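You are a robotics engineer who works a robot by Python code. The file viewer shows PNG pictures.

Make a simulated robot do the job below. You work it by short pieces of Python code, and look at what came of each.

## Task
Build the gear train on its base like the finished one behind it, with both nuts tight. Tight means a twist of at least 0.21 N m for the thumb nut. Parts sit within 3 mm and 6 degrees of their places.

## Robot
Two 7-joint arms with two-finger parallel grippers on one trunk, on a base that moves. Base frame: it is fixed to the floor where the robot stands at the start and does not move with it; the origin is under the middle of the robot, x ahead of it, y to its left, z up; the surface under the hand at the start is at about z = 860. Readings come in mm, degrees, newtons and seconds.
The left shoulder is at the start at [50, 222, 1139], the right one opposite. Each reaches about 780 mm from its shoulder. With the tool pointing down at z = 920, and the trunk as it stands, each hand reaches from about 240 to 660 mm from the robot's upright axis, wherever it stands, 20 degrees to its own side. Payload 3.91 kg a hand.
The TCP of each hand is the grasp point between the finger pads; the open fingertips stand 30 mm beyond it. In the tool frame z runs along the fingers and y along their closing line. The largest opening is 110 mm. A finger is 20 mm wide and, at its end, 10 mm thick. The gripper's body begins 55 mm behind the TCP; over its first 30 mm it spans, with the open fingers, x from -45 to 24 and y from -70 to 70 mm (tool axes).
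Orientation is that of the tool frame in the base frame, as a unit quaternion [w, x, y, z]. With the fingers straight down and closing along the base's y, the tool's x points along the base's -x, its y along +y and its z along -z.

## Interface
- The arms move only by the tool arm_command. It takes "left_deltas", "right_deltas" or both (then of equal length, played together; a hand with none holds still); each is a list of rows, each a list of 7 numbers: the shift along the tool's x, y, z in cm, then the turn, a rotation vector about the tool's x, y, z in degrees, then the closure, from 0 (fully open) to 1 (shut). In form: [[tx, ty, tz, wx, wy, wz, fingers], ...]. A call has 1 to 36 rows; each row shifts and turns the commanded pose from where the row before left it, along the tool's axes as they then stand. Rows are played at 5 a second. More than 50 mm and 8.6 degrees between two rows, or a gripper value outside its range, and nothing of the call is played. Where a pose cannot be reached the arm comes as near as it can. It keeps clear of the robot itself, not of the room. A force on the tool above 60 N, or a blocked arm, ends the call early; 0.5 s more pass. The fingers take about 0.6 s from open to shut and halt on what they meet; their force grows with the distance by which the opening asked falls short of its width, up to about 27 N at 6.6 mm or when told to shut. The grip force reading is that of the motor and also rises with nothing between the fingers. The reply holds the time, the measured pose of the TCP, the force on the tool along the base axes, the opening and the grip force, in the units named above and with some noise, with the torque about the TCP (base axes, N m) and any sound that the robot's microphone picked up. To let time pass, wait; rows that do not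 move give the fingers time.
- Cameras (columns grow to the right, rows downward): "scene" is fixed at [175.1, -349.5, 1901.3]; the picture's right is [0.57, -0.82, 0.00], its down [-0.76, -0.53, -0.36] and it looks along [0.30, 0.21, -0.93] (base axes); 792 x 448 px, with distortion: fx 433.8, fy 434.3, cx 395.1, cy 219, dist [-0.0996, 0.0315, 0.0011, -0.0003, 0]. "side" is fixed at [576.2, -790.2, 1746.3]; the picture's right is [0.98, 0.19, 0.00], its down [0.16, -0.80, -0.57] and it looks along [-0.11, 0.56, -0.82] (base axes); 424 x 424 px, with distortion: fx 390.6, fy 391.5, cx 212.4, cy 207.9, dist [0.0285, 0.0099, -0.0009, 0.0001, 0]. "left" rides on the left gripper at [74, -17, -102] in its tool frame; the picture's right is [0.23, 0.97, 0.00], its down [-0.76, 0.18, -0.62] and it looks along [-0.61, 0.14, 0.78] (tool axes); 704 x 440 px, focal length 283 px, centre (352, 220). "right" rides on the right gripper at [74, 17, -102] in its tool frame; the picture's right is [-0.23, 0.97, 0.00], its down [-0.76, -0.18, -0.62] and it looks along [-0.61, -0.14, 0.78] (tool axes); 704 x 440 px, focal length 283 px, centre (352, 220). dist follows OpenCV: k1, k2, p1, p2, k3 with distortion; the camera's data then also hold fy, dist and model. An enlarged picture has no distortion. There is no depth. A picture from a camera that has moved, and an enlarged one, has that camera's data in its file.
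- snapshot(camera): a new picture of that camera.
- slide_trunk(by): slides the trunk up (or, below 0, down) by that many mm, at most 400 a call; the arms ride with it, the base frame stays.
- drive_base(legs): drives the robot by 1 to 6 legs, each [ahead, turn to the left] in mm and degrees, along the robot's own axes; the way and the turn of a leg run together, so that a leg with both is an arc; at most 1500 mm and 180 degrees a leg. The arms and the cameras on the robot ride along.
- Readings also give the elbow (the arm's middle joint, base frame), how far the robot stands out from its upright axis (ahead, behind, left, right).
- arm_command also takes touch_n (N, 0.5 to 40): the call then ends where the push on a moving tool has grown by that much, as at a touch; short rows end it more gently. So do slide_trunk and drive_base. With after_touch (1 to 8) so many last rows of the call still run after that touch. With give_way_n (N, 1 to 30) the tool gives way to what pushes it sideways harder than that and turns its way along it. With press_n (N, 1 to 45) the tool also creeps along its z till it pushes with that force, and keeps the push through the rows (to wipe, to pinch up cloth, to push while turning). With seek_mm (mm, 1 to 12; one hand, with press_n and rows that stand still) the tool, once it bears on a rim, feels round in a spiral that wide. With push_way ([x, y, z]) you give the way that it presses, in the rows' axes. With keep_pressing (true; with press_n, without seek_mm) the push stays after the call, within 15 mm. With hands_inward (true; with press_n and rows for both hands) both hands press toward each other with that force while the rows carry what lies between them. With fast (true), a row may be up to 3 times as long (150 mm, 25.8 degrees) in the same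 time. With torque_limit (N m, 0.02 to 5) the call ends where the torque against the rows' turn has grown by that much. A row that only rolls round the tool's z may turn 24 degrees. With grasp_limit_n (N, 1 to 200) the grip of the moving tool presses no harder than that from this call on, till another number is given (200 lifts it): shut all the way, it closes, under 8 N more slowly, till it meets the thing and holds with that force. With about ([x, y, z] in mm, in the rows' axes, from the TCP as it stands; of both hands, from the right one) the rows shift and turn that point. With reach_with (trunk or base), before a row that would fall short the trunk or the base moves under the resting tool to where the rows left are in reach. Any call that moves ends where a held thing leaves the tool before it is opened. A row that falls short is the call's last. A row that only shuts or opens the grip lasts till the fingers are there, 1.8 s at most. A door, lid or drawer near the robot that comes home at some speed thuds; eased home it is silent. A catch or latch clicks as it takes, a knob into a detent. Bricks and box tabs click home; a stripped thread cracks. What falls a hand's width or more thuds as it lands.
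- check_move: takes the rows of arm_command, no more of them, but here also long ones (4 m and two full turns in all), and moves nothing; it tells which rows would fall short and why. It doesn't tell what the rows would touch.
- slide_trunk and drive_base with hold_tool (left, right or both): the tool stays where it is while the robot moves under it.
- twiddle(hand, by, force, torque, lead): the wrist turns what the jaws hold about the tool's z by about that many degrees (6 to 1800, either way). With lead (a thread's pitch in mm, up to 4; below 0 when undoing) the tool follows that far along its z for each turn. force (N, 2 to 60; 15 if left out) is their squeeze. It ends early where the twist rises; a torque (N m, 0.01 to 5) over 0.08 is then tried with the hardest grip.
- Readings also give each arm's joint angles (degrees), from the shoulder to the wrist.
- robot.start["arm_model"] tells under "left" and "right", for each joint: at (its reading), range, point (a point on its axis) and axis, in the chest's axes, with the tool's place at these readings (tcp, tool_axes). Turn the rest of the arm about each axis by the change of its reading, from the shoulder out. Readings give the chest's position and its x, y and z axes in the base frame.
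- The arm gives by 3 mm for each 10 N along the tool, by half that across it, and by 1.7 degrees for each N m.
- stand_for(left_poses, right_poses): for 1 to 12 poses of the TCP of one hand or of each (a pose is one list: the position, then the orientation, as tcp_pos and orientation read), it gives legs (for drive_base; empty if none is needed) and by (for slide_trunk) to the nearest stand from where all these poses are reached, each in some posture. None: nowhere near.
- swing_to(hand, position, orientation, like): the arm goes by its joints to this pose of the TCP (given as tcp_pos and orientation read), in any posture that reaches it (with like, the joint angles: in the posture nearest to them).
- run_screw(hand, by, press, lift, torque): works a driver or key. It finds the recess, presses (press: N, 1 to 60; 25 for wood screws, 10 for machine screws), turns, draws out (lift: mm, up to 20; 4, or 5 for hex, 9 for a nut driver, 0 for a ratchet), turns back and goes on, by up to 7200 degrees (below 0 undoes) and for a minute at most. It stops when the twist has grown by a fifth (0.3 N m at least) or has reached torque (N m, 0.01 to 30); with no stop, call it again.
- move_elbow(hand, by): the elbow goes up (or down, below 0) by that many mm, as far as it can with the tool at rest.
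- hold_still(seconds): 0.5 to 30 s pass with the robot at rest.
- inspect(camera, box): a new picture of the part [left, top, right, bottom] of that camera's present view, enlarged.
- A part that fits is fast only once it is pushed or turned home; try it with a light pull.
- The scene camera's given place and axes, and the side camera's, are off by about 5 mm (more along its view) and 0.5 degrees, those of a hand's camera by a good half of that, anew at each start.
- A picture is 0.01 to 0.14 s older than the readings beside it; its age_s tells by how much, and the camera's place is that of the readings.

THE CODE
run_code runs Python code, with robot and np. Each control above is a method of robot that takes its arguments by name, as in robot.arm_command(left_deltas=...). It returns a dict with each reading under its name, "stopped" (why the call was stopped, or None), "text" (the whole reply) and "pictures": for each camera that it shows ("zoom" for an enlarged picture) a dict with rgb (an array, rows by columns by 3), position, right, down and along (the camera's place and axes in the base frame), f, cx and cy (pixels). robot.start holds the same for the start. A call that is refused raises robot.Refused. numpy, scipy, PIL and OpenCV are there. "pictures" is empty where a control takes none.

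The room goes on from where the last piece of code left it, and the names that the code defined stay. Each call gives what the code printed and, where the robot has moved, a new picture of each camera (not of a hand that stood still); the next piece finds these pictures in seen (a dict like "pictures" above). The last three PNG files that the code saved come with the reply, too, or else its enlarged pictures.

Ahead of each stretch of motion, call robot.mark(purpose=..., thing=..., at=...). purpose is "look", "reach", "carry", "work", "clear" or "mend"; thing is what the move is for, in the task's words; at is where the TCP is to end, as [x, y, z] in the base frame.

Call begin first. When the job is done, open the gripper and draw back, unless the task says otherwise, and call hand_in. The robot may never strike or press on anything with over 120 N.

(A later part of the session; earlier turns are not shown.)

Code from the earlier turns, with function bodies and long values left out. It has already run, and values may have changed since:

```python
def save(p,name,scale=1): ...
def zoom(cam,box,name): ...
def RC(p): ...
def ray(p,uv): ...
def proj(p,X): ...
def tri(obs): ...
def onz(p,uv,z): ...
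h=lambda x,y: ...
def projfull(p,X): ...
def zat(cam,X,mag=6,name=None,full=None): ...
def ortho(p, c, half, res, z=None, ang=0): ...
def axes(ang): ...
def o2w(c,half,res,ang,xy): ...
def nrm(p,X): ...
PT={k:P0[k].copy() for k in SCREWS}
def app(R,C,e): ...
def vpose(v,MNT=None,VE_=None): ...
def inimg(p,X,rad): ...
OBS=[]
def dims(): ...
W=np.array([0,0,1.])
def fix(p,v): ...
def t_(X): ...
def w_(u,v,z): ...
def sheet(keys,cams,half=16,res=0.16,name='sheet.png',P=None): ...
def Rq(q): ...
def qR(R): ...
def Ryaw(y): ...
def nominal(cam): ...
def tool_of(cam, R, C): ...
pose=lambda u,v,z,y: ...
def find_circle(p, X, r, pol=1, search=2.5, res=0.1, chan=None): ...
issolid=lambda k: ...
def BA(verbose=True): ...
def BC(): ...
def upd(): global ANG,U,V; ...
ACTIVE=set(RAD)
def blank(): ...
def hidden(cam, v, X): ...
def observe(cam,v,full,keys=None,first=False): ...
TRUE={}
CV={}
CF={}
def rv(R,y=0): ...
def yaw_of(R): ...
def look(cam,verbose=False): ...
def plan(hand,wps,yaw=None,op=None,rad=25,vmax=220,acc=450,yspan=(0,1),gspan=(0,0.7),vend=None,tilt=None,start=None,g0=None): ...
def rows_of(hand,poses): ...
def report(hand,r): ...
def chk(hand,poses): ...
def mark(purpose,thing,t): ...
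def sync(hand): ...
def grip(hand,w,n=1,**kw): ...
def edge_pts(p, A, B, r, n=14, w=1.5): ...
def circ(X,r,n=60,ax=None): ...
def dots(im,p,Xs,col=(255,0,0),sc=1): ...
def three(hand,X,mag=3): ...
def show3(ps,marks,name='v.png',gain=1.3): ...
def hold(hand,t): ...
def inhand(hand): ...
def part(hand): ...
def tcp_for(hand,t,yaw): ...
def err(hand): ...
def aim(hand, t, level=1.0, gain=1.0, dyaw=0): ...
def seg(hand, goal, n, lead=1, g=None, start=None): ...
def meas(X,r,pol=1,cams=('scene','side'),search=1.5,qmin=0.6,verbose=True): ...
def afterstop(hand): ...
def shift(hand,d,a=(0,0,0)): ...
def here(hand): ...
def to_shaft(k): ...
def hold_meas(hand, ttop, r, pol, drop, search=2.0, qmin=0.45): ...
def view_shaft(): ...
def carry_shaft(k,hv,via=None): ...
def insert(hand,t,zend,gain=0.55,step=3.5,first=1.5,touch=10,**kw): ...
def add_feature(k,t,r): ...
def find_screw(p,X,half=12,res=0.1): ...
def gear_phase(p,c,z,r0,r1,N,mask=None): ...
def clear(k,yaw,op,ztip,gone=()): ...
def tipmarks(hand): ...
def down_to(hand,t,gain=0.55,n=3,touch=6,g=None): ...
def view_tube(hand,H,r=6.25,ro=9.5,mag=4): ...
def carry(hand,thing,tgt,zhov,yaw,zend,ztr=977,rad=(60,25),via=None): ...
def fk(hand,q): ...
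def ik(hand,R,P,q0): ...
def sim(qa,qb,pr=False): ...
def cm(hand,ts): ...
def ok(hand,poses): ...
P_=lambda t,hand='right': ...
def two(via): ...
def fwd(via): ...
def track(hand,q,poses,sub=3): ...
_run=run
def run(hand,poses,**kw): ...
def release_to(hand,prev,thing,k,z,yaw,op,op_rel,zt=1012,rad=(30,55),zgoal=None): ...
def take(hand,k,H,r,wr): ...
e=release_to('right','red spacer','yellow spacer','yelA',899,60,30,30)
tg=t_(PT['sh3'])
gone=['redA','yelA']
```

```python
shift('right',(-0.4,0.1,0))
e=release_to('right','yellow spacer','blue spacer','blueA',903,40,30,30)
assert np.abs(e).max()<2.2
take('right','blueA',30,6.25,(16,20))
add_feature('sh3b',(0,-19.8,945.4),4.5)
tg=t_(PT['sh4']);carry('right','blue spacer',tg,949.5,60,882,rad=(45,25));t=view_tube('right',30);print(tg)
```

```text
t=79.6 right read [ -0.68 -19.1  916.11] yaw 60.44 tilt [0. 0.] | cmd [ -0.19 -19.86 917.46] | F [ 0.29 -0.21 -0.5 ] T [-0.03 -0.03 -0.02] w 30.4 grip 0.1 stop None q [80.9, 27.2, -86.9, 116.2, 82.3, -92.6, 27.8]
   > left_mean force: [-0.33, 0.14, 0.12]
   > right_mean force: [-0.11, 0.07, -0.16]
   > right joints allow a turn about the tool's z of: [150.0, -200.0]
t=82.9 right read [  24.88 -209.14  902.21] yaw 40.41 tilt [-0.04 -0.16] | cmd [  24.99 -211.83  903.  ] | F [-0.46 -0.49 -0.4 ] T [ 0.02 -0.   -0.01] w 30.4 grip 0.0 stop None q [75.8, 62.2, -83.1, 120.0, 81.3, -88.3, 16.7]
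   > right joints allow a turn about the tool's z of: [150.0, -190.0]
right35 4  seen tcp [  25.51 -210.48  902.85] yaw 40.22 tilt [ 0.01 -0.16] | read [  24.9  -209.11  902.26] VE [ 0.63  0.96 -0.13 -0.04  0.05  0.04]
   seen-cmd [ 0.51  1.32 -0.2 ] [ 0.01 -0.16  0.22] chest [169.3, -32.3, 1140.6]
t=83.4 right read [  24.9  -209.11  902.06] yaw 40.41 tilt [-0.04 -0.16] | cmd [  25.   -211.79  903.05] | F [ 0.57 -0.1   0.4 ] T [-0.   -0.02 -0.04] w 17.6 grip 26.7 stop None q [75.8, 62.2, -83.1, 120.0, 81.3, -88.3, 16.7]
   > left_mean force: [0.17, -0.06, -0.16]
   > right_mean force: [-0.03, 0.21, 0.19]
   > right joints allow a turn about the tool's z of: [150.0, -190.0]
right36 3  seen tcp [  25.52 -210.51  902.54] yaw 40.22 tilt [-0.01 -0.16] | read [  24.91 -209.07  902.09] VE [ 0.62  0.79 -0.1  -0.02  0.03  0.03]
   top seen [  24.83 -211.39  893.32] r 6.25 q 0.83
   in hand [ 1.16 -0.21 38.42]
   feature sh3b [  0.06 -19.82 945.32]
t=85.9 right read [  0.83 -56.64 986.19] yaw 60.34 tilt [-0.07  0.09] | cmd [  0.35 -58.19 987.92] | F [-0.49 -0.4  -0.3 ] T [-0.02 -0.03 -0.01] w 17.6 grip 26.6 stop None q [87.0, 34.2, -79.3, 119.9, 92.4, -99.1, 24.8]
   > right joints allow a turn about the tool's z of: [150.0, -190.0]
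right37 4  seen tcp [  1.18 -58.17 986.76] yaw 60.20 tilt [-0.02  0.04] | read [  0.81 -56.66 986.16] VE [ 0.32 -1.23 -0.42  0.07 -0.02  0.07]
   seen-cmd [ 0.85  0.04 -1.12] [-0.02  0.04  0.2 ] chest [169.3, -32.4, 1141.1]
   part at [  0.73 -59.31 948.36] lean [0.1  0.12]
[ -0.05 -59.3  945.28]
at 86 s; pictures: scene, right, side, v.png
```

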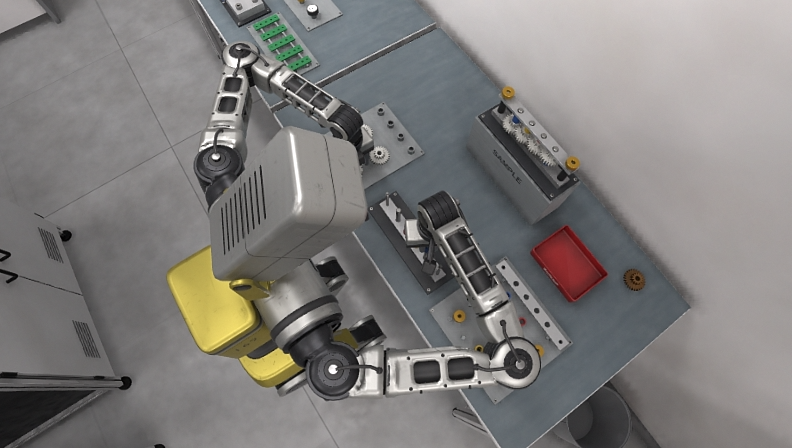

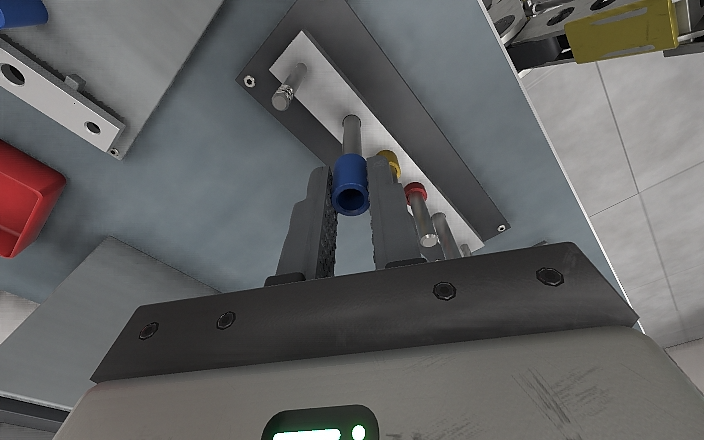

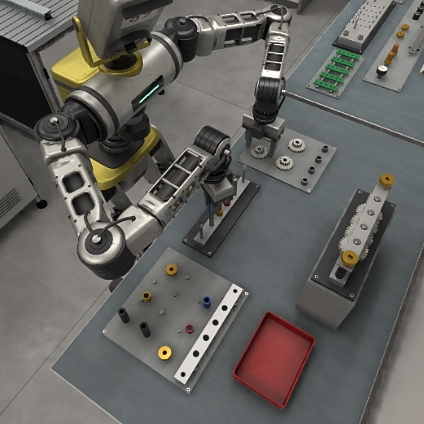

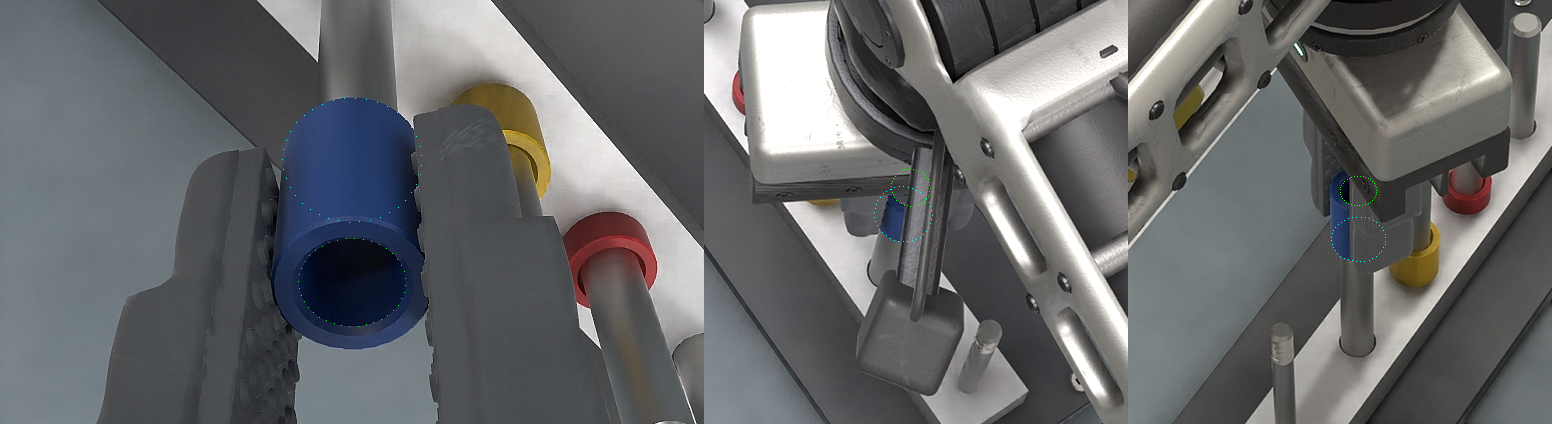

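```python
ACTIVE.discard('sh4')
t=insert('right',(0,-59.35),881.2,step=5,touch=8)
assert t[2]<883.5
e=release_to('right','blue spacer','blue spacer','blueB',903,20,30,30)
add_feature('sh4b',(0,-59.4,945.4),4.5);blank()
```

```text
part at [  0.73 -59.31 948.36] lean [0.1  0.12]
t=89.3 right read [  1.18 -58.23 919.76] yaw 60.23 tilt [-0.01 -0.16] | cmd [ -0.1  -58.26 920.73] | F [-0.47 -0.18  2.  ] T [ 0.04 -0.   -0.03] w 17.6 grip 27.1 stop None q [79.6, 34.9, -85.0, 120.3, 82.1, -93.4, 23.9]
   > right joints allow a turn about the tool's z of: [150.0, -190.0]
right38 2  seen tcp [  0.24 -58.28 920.3 ] yaw 60.20 tilt [-0.13  0.08] | read [  1.16 -58.27 919.73] VE [ 0.31 -1.34 -0.9   0.06 -0.03  0.02]
   seen-cmd [ 0.36  0.02 -0.4 ] [-0.2   0.14  0.2 ] chest [169.1, -32.3, 1141.1]
   part at [ -0.26 -59.51 881.92] lean [0.14 0.23]
t=89.9 right read [  1.16 -58.27 919.63] yaw 60.23 tilt [-0.01 -0.16] | cmd [ -0.13 -58.3  920.7 ] | F [ 0.6   0.12 -0.5 ] T [-0.    0.01  0.01] w 29.8 grip 0.0 stop None q [79.6, 35.0, -85.0, 120.3, 82.1, -93.4, 23.9]
   > left_mean force: [0.36, 0.07, -0.19]
   > right_mean force: [-0.13, 0.05, 0.16]
   > right joints allow a turn about the tool's z of: [150.0, -190.0]
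t=93.1 right read [ 104.08 -244.18  900.63] yaw 20.37 tilt [0. 0.] | cmd [ 103.1  -244.73  903.  ] | F [0. 0. 1.] T [ 0.02 -0.02 -0.02] w 29.8 grip 0.0 stop None q [76.6, 56.1, -81.4, 99.5, 82.3, -88.7, 22.1]
   > right joints allow a turn about the tool's z of: [150.0, -190.0]
right39 3  seen tcp [ 103.89 -243.57  901.1 ] yaw 20.21 tilt [0.05 0.04] | read [ 103.99 -244.18  900.61] VE [ 0.27 -1.29 -0.95  0.06 -0.    0.02]
   seen-cmd [ 0.87  1.16 -1.88] [0.05 0.04 0.23] chest [169.2, -32.4, 1140.6]
   feature sh4b [ -0.   -59.57 945.47]
at 93 s; pictures: scene, right, side, blank.png
```

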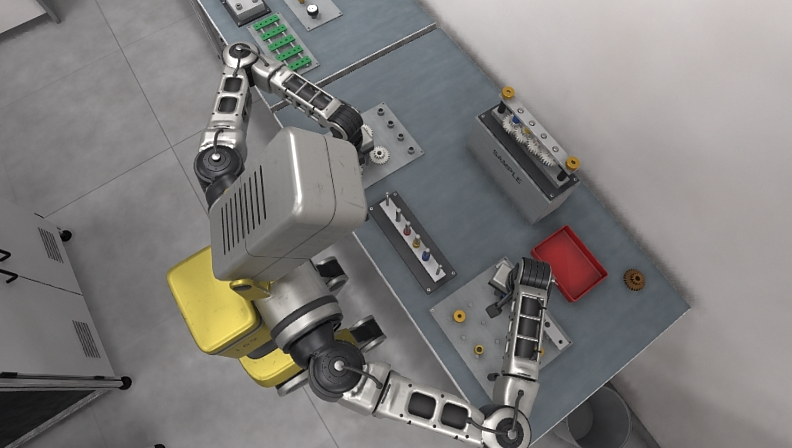

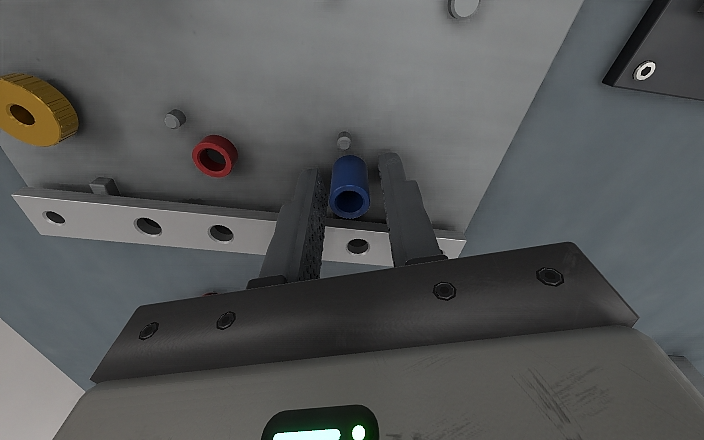

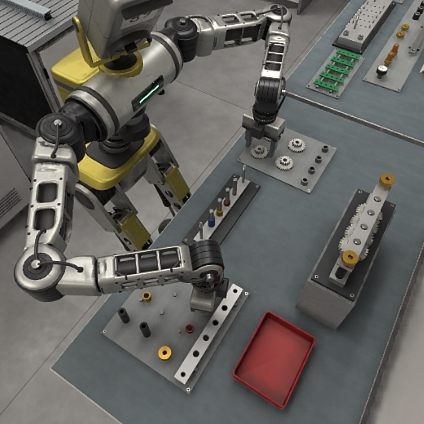

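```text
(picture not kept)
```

```python
look('left');err('left')
s=t_(PT['gA']);mark('reach','gear',(s[0],s[1],895.5))
tt=down_to('left',(s[0]-0.3,s[1],895.4))
assert abs(tt[2]-895.5)<1.5 and np.hypot(*(tt-s)[:2])<2
take('left','gA',20,6.08,(52,58))
def gphase(hand='left',search=False):
    t=t_(TRUE[hand][1]+TRUE[hand][0]@inhand(hand)[0]);p=fix(zat(hand,w_(*t)+10*W,3,full=CF[hand]),CV[hand])
    m=lambda a:(a<55.4)|(a>360-55.4)
    a=gear_phase(p,t,t[2]+8,25.5,27.5,26,m);b=gear_phase(p,t,t[2]+20,12.5,14.5,13);print('   phase big %.2f (%.0f) pinion %.2f (%.0f)'%(a+b));return a[0],b[0]
def view_gear():
    t=part('left');gphase();aw=TRUE['left'][0]@inhand('left')[1]
    teeth=[w_(t[0]-rr*np.sin(a),t[1]+rr*np.cos(a),t[2]+8) for a in np.arange(26)*2*np.pi/26 for rr in(27.6,27.8,28)]
    show3(three('left',w_(*t)+5*W,3),[(circ(w_(*t)+19.2*aw,6.1,40),(255,0,0)),(teeth,(255,0,0))],gain=1.1);return t
t=view_gear()
```

```text
left40 3  seen tcp [-19.22 244.41 908.69] yaw -90.05 tilt [0.09 0.25] | read [-19.41 246.93 908.89] VE [ 0.08 -0.83 -0.26  0.05 -0.01  0.04]
   seen-cmd [ 0.98 -0.13  1.22] [ 0.09  0.25 -0.02] chest [169.2, -32.4, 1140.6]
t=94.2 left read [-18.53 246.3  896.09] yaw -90.23 tilt [0.13 0.19] | cmd [-20.83 244.81 894.54] | F [-0.35  0.08  0.5 ] T [ 0.01 -0.03  0.01] w 67.6 grip 0.1 stop None q [77.6, 61.1, -88.4, 130.4, 79.6, -87.0, -20.3]
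   > left joints allow a turn about the tool's z of: [150.0, -190.0]
left41 2  seen tcp [-19.56 244.7  895.62] yaw -90.11 tilt [0.06 0.2 ] | read [-18.52 246.31 896.07] VE [ 0.13 -0.48  0.16  0.01  0.02 -0.02]
   seen-cmd [ 1.26 -0.12  1.09] [ 0.06  0.2  -0.08] chest [169.2, -32.4, 1140.6]
t=95.2 left read [-18.52 246.31 895.97] yaw -90.23 tilt [0.13 0.19] | cmd [-20.82 244.82 894.53] | F [-0.21 -0.29  0.2 ] T [ 0.   -0.04 -0.03] w 54.6 grip 26.8 stop None q [77.6, 61.1, -88.4, 130.4, 79.5, -86.9, -20.3]
   > left_mean force: [0.16, 0.04, -0.27]
   > right_mean force: [-0.09, 0.08, -0.11]
   > left joints allow a turn about the tool's z of: [150.0, -190.0]
left42 0  seen tcp [-19.69 244.42 895.98] yaw -90.14 tilt [0.04 0.15] | read [-18.52 246.31 895.97] VE [-0.  0.  0. -0. -0.  0.]
   top seen [-19.3  244.02 883.15] r 6.10 q 1.00
   in hand [-0.42  0.42 32.03]
   part at [-19.35 244.02 863.95] lean [ 0.15 -0.  ]
   phase big -0.42 (6) pinion -0.28 (8)
at 95 s; pictures: scene, left, side, v.png
```

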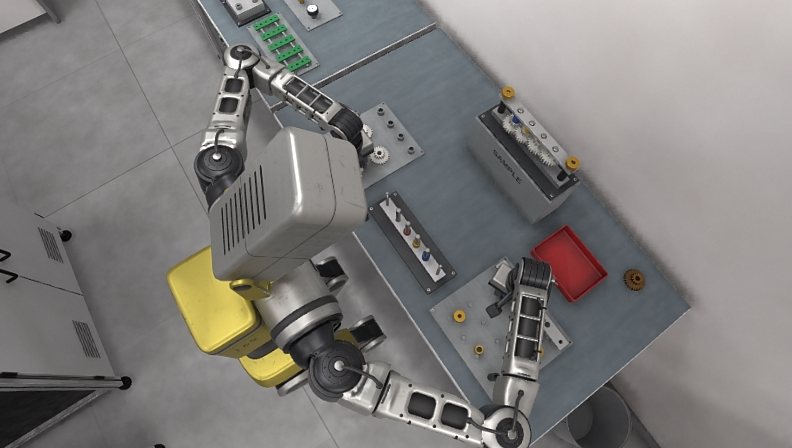

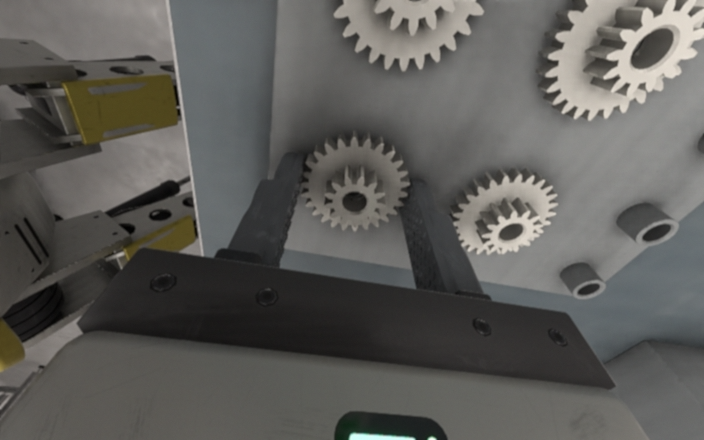

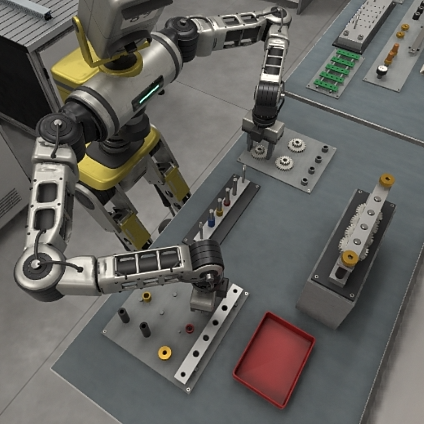

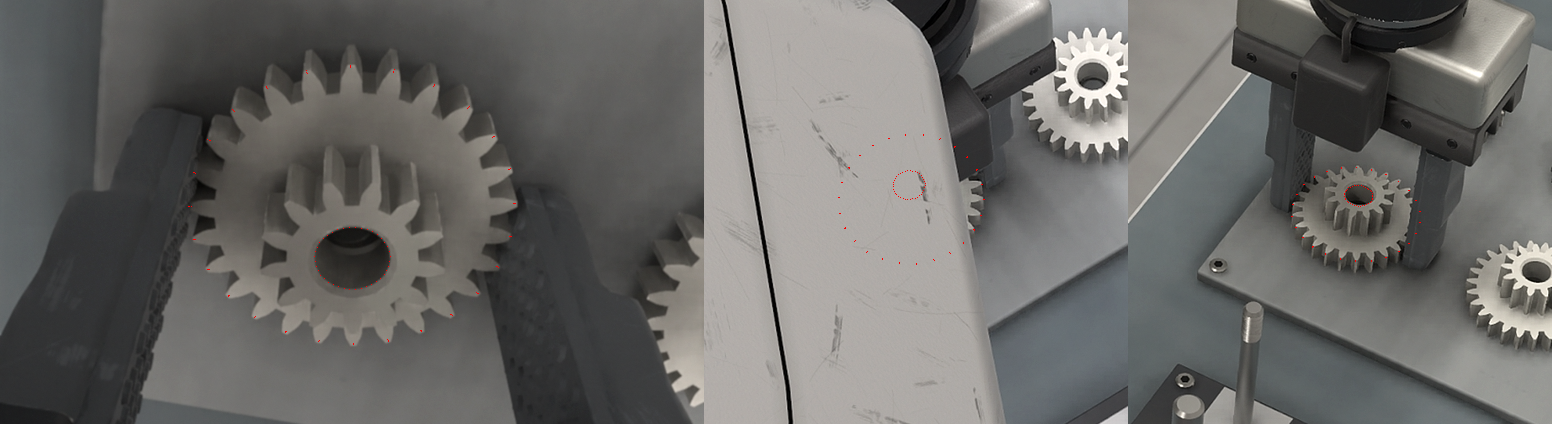

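```python
def useview(hand,v): CV[hand]=v;TRUE[hand]=tool_of(hand,*vpose(v));CF[hand]=fix(CF[hand],v)
useview('left','left41');hold_meas('left',t_(PT['gA']),6.08,1,19.2)
def take(hand,k,H,r,wr):
    s=t_(PT[k]);ACTIVE.discard(k);v0=CV[hand];rr=grip(hand,0);assert wr[0]<rr[hand+'_gripper_width']<wr[1];look(hand)
    if sum(o[0]==CV[hand] for o in OBS)<2: useview(hand,v0)
    hold_meas(hand,s,r,1,H-0.8)
shift('left',(0.5,0,0.8))
tg=t_(PT['sh1']);carry('left','gear',tg,949.5,-90,882);t=view_gear();print(tg)
```

```text
top seen [-19.25 244.56 883.15] r 6.08 q 1.00
   in hand [-0.18  0.36 31.67]
t=97.9 left read [ -2.1   58.59 980.57] yaw -90.23 tilt [0.13 0.19] | cmd [ -0.4   59.42 981.17] | F [ 0.41 -0.81 -0.9 ] T [ 0.03 -0.02  0.  ] w 54.6 grip 27.6 stop None q [90.5, 21.3, -84.2, 112.8, 93.0, -95.5, 1.8]
   > left joints allow a turn about the tool's z of: [170.0, -170.0]
left43 1  seen tcp [ -1.16  58.99 980.63] yaw -90.02 tilt [0.1  0.13] | read [ -2.09  58.59 980.57] VE [ 0.45  0.17 -0.03 -0.01  0.02  0.02]
   seen-cmd [-0.78 -0.43 -0.54] [ 0.1   0.13 -0.02] chest [168.9, -31.9, 1138.6]
   part at [ -0.87  58.87 948.96] lean [ 0.13 -0.05]
   phase big -0.02 (4) pinion -0.01 (9)
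[ -0.04  59.25 945.36]
at 98 s; pictures: scene, left, side, v.png
```

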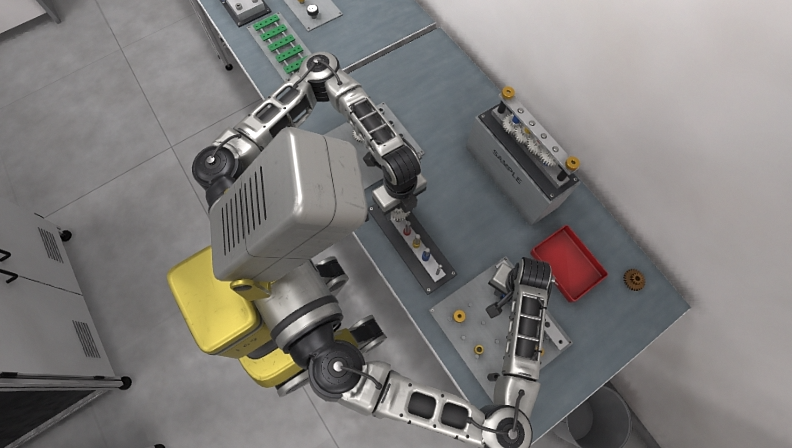

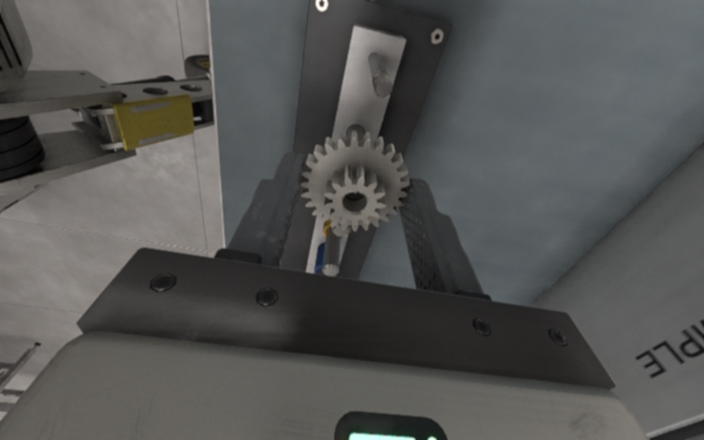

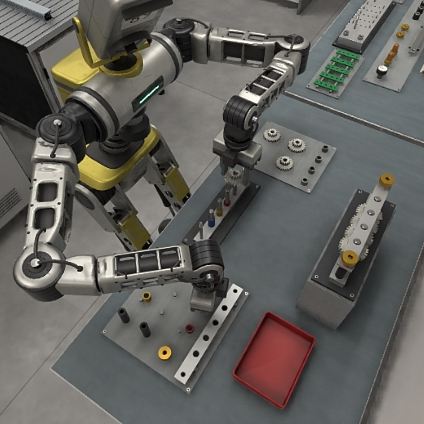

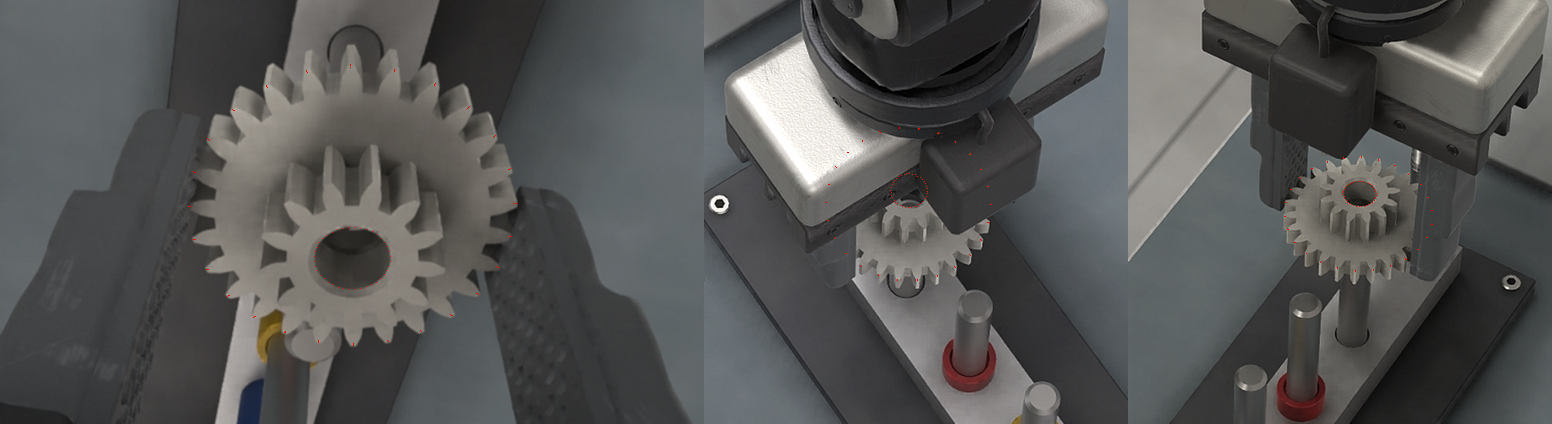

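```python
ACTIVE.discard('sh1')
t=insert('left',(0,59.3),881.2,step=5,touch=8);t=view_gear()
```

```text
part at [ -0.87  58.87 948.96] lean [ 0.13 -0.05]
t=101.4 left read [  0.79  59.47 914.17] yaw -90.23 tilt [-0.12  0.22] | cmd [  0.07  59.66 913.41] | F [-2.03 -1.41  0.5 ] T [-0.09  0.06  0.03] w 54.6 grip 27.0 stop None q [83.5, 21.9, -90.1, 112.6, 83.8, -89.9, 0.8]
   > left joints allow a turn about the tool's z of: [170.0, -170.0]
left44 1  seen tcp [  0.08  59.9  914.11] yaw -90.15 tilt [-0.14  0.33] | read [  0.81  59.48 914.17] VE [ 0.84 -0.08 -0.39  0.01  0.03  0.02]
   seen-cmd [-0.01  0.23  0.7 ] [-0.12  0.41 -0.15] chest [168.6, -31.9, 1138.6]
   part at [  0.26  59.65 882.45] lean [0.33 0.2 ]
   part at [  0.26  59.65 882.45] lean [0.33 0.2 ]
   phase big -0.40 (3) pinion 0.03 (4)
at 101 s; pictures: scene, left, side, v.png
```

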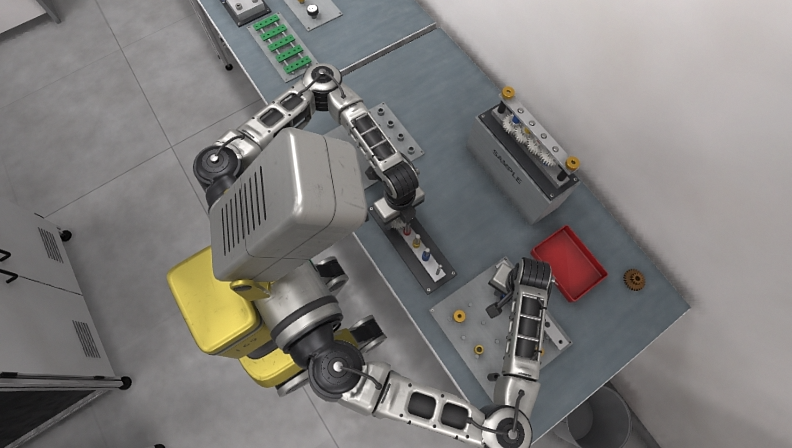

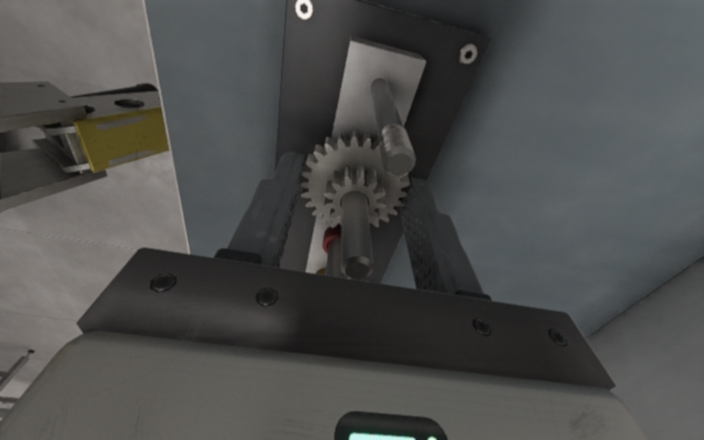

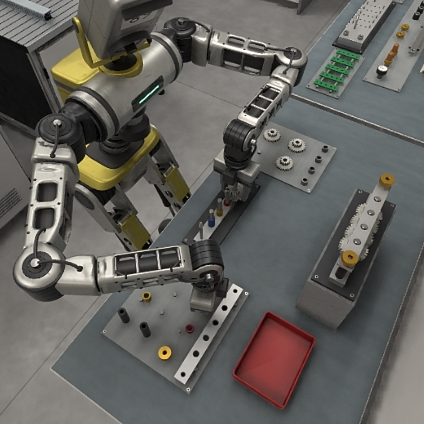

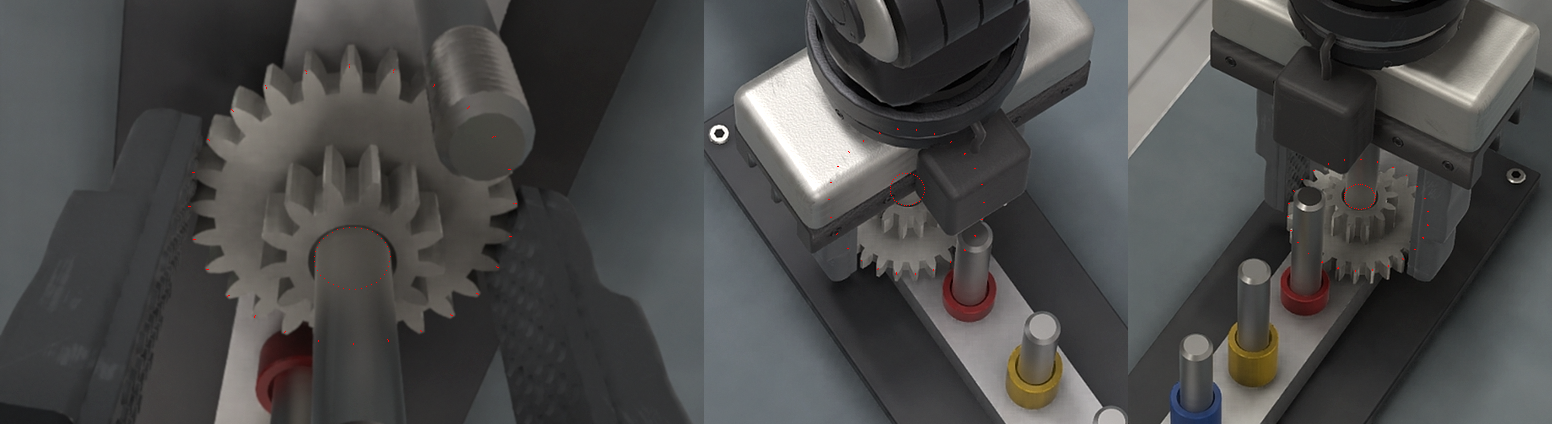

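```python
def placed_phase(i):
    vv=59.4-39.6*(i-1);z=882+10*(i-1);out=[]
    for c in('scene','side'):
        p=fix(zat(c,w_(0,vv,z+15),8),c)
        a=gear_phase(p,(0,vv),z+20,12.8,14.6,13,lambda a:(a>110.8)&(a<221.6));b=gear_phase(p,(0,vv),z+8,25.5,27.5,26,lambda a:(a>69.2)&(a<138.5))
        print('   gear',i,c,'pinion %.2f (%.0f) big %.2f (%.0f)'%(a+b));out.append(a[0])
    return np.mean(out)
e=release_to('left','gear','gear','gB',896,-90,67,67,zt=1018)
ph=placed_phase(1);add_feature('sh1b',(0,59.4,945.4),4.5);blank()
```

```text
t=101.9 left read [  0.64  61.34 912.07] yaw -90.33 tilt [ 0.35 -0.1 ] | cmd [  0.09  59.67 913.4 ] | F [ 0.95  0.04 -0.4 ] T [-0.02 -0.02 -0.02] w 66.6 grip 0.1 stop None q [83.5, 21.8, -90.3, 112.5, 83.4, -90.1, 1.0]
   > left_mean force: [-1.0, -0.2, 0.15]
   > right_mean force: [0.03, -0.01, -0.42]
   > left joints allow a turn about the tool's z of: [170.0, -170.0]
t=105.4 left read [ 66.1  246.54 895.47] yaw -90.23 tilt [0.16 0.03] | cmd [ 64.94 244.72 896.  ] | F [-0.52  0.23 -0.3 ] T [0.01 0.   0.01] w 66.6 grip 0.0 stop None q [78.4, 52.3, -86.0, 110.8, 81.5, -87.8, -31.4]
   > left joints allow a turn about the tool's z of: [140.0, -200.0]
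left45 2  seen tcp [ 65.41 244.5  895.98] yaw -90.08 tilt [0.13 0.05] | read [ 66.1  246.53 895.48] VE [ 0.02  0.24 -0.17 -0.   -0.01  0.03]
   seen-cmd [ 0.46 -0.22 -0.03] [ 0.13  0.05 -0.08] chest [168.4, -31.4, 1141.5]
   gear 1 scene pinion 0.39 (8) big 0.56 (7)
   gear 1 side pinion 0.36 (6) big 0.13 (4)
   feature sh1b [ -0.06  59.34 945.34]
at 105 s; pictures: scene, left, side, blank.png
```

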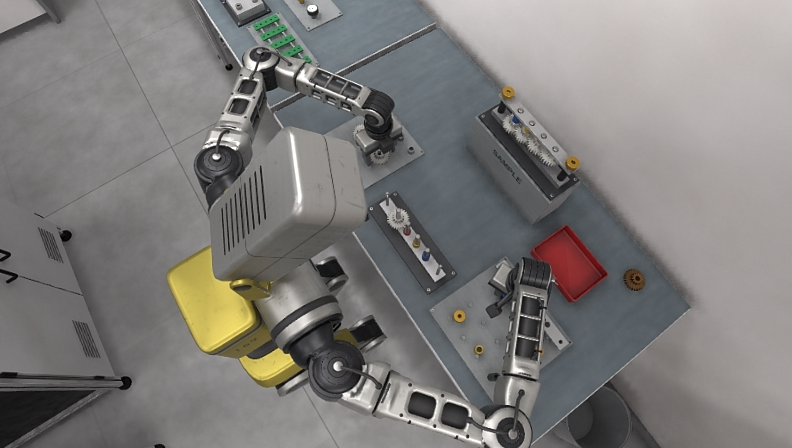

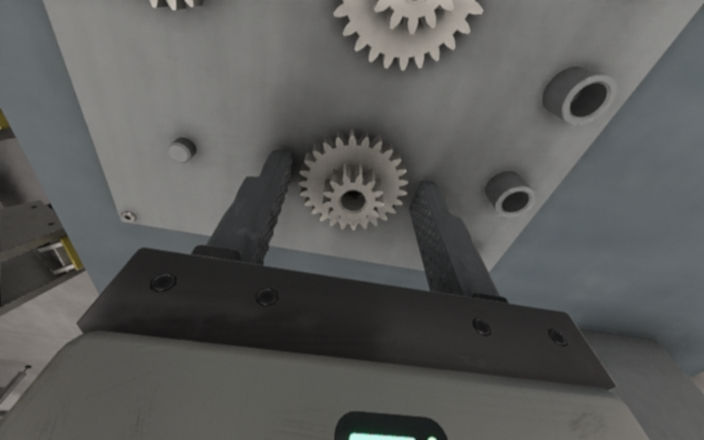

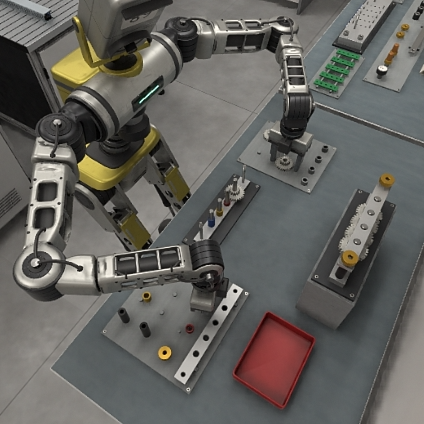

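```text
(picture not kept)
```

```python
take('left','gB',20,6.08,(52,58))
tg=t_(PT['sh2b']);carry('left','gear',tg,949.5,-90,892);t=view_gear();print(tg)
```

```text
t=106.3 left read [ 66.1  246.53 895.28] yaw -90.23 tilt [ 0.25 -0.04] | cmd [ 64.94 244.71 896.01] | F [-0.55 -0.53 -0.3 ] T [ 0.03 -0.01  0.02] w 54.5 grip 27.0 stop None q [78.4, 52.3, -86.0, 110.8, 81.5, -87.8, -31.4]
   > left_mean force: [0.4, 0.09, 0.17]
   > right_mean force: [-0.14, 0.25, -0.02]
   > left joints allow a turn about the tool's z of: [140.0, -200.0]
left46 2  seen tcp [ 65.37 244.48 895.82] yaw -90.08 tilt [0.12 0.02] | read [ 66.1  246.53 895.29] VE [-0.08  0.23 -0.19 -0.02 -0.    0.04]
   top seen [ 65.76 244.78 883.14] r 6.08 q 1.00
   in hand [ 0.24  0.39 31.88]
t=109.4 left read [  0.62  20.38 979.99] yaw -90.23 tilt [ 0.25 -0.04] | cmd [ -0.42  19.47 981.38] | F [0.27 0.42 0.  ] T [-0.03  0.02  0.02] w 54.5 grip 26.9 stop None q [90.4, 13.5, -84.2, 106.8, 92.1, -95.6, 3.6]
   > left joints allow a turn about the tool's z of: [170.0, -170.0]
left47 3  seen tcp [ -0.54  19.16 981.04] yaw -90.11 tilt [ 0.15 -0.04] | read [  0.64  20.4  979.96] VE [ 0.98 -0.92 -0.42  0.07  0.01  0.02]
   seen-cmd [-0.15 -0.33 -0.32] [ 0.15 -0.04 -0.11] chest [168.4, -31.5, 1141.2]
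   part at [ -0.14  19.5  949.17] lean [-0.04 -0.04]
   phase big 0.08 (4) pinion 0.22 (11)
[ -0.03  19.71 945.35]
at 109 s; pictures: scene, left, side, v.png
```

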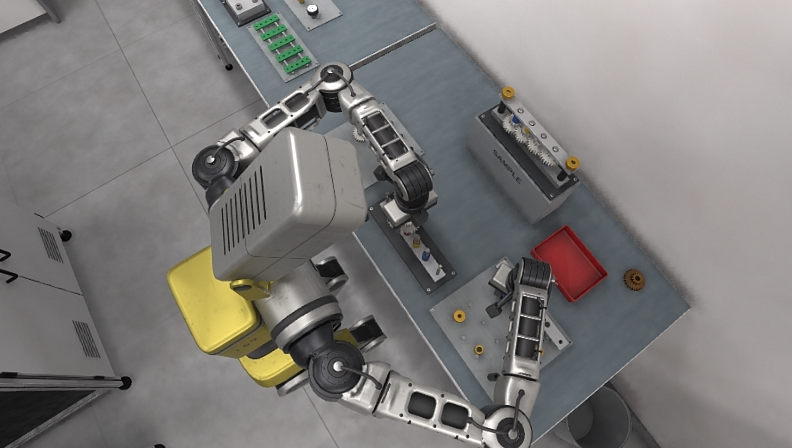

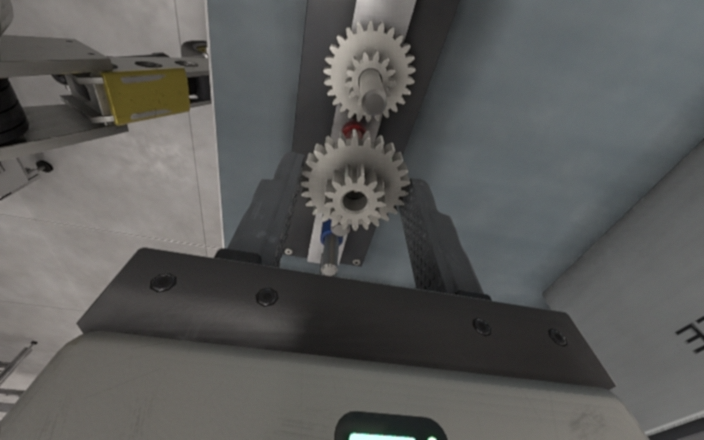

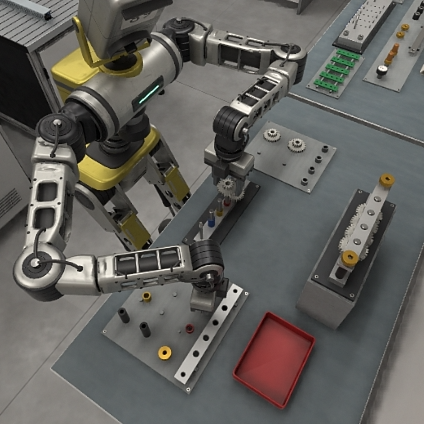

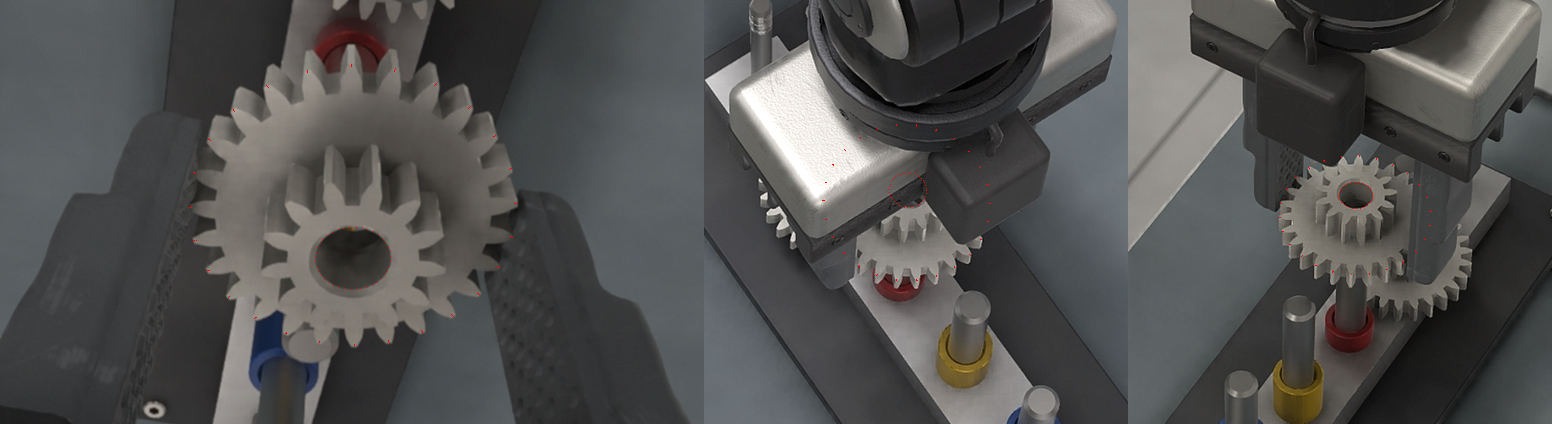

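```python
ACTIVE.discard('sh2b')
t=insert('left',(0,19.75),891.2,step=5,touch=8);t=view_gear()
```

```text
part at [ -0.14  19.5  949.17] lean [-0.04 -0.04]
t=112.3 left read [ -1.18  19.28 923.46] yaw -90.23 tilt [ 0.09 -0.07] | cmd [ -0.31  19.64 923.38] | F [ 0.31 -0.53  0.4 ] T [ 0.02 -0.   -0.04] w 54.5 grip 26.9 stop None q [84.6, 13.8, -89.4, 107.0, 84.8, -91.0, 3.2]
   > left joints allow a turn about the tool's z of: [170.0, -170.0]
left48 0  seen tcp [ -1.71  19.37 923.44] yaw -90.06 tilt [0.17 0.01] | read [ -1.18  19.28 923.46] VE [-0. -0.  0.  0.  0. -0.]
   seen-cmd [-1.39 -0.26  0.05] [ 0.19 -0.01 -0.06] chest [168.4, -31.4, 1141.2]
   part at [ -1.33  19.72 891.57] lean [ 0.01 -0.05]
   part at [ -1.33  19.72 891.57] lean [ 0.01 -0.05]
   phase big -0.02 (2) pinion 0.46 (4)
at 112 s; pictures: scene, left, side, v.png
```

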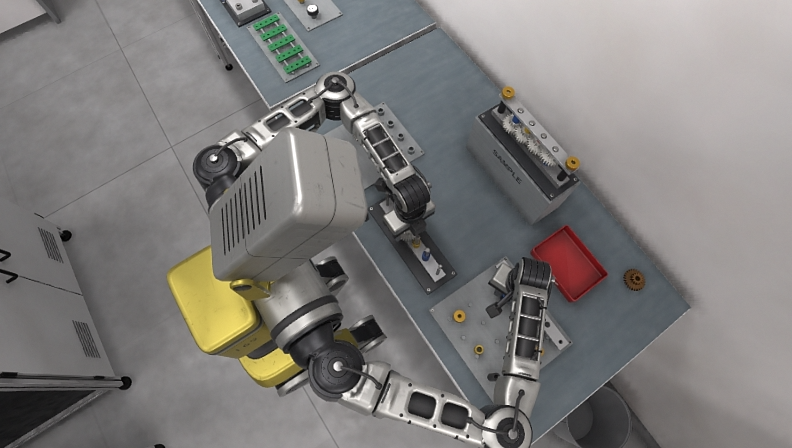

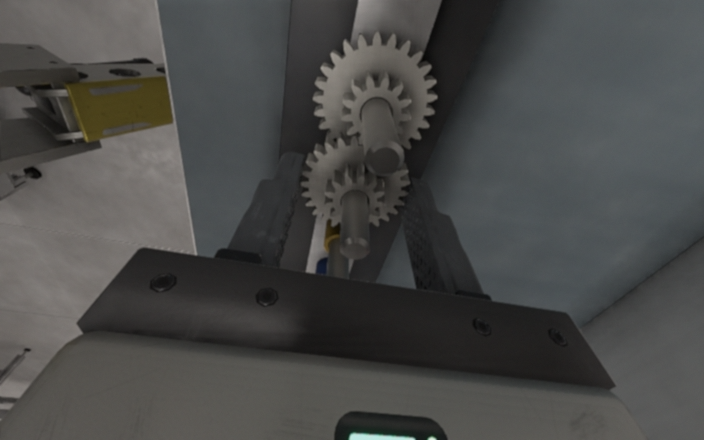

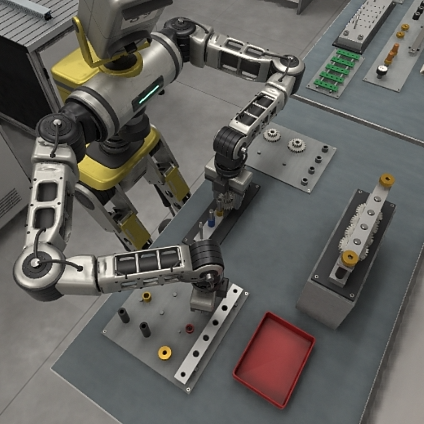

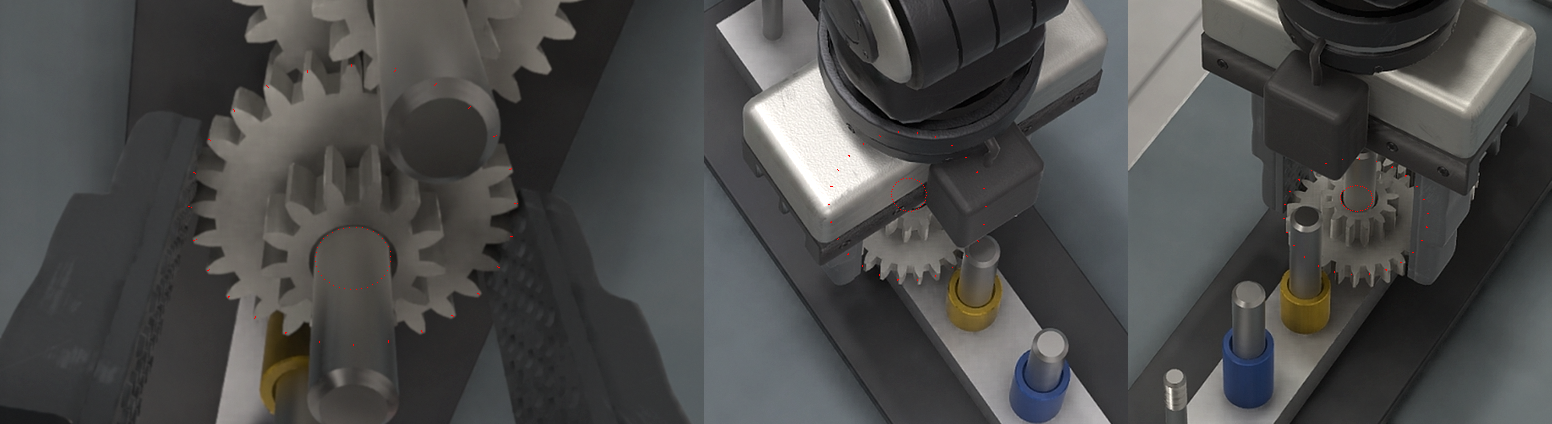

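```python
e=release_to('left','gear','gear','gC',896,-90,67,67,zt=1018)
ph=placed_phase(2);add_feature('sh2c',(0,19.8,945.4),4.5)
assert abs(e[0]+0.4)<1.6 and abs(e[1])<2.5 and -1.8<e[2]<1.2
take('left','gC',20,6.08,(52,58))
tg=t_(PT['sh3b']);carry('left','gear',tg,949.5,-90,902);t=view_gear();print(tg)
```

```text
t=112.9 left read [ -1.06  19.23 923.46] yaw -90.23 tilt [ 0.09 -0.07] | cmd [ -0.31  19.64 923.38] | F [0.1  0.57 0.3 ] T [-0.02 -0.02  0.  ] w 66.6 grip 0.1 stop None q [84.6, 13.8, -89.4, 107.0, 84.8, -91.0, 3.2]
   > left_mean force: [0.13, -0.02, 0.1]
   > right_mean force: [-0.07, -0.24, -0.19]
   > left joints allow a turn about the tool's z of: [170.0, -170.0]
t=116.7 left read [-18.96 330.82 895.96] yaw -90.23 tilt [0.07 0.09] | cmd [-20.   329.69 896.  ] | F [0.02 0.22 0.1 ] T [-0.01  0.01 -0.01] w 66.6 grip 0.0 stop None q [70.3, 76.8, -80.7, 128.5, 80.3, -85.2, -38.1]
   > left joints allow a turn about the tool's z of: [130.0, -210.0]
left49 2  seen tcp [-19.21 328.8  896.21] yaw -90.17 tilt [0.07 0.19] | read [-19.04 330.81 895.96] VE [-1.04 -0.17 -0.25  0.01 -0.04 -0.01]
   seen-cmd [ 0.87 -0.89  0.2 ] [ 0.07  0.2  -0.18] chest [169.9, -31.9, 1142.3]
   gear 2 scene pinion -0.21 (7) big 0.45 (7)
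   gear 2 side pinion 0.57 (7) big 0.09 (4)
   no feature sh2c [['sh2c'], []]
t=117.8 left read [-18.76 329.21 896.56] yaw -90.22 tilt [0.07 0.09] | cmd [-20.08 329.69 896.  ] | F [ 0.07  0.67 -0.6 ] T [ 0.01 -0.01  0.04] w 54.4 grip 27.4 stop None q [70.4, 76.9, -80.6, 128.5, 80.4, -85.3, -38.1]
   > left_mean force: [0.11, 0.14, -0.11]
   > right_mean force: [-0.01, 0.06, -0.18]
   > left joints allow a turn about the tool's z of: [130.0, -210.0]
left50 1  seen tcp [-19.33 328.78 897.24] yaw -90.10 tilt [0.13 0.01] | read [-18.75 329.2  896.57] VE [ 0.1   0.41  0.27 -0.02  0.   -0.  ]
   top seen [-18.84 329.55 883.14] r 6.09 q 1.00
   in hand [ 0.69  0.41 32.28]
t=121.2 left read [  0.45 -19.33 981.67] yaw -90.22 tilt [0.07 0.09] | cmd [ -0.36 -20.51 981.78] | F [ 0.33 -0.3  -0.3 ] T [0.   0.05 0.01] w 54.4 grip 27.1 stop None q [90.2, 6.1, -84.4, 100.2, 91.3, -95.6, 4.4]
   > left joints allow a turn about the tool's z of: [170.0, -170.0]
left51 1  seen tcp [ -0.83 -19.51 981.06] yaw -90.00 tilt [0.14 0.08] | read [  0.46 -19.32 981.66] VE [ 0.09 -0.6   0.03  0.05  0.01 -0.  ]
   seen-cmd [-0.47  0.99 -0.71] [ 0.14  0.08 -0.  ] chest [170.0, -31.9, 1141.9]
   part at [ -0.46 -18.74 948.78] lean [ 0.08 -0.07]
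   phase big 0.23 (4) pinion 0.20 (10)
[  0.05 -19.82 945.33]
at 121 s; pictures: scene, left, side, v.png
```

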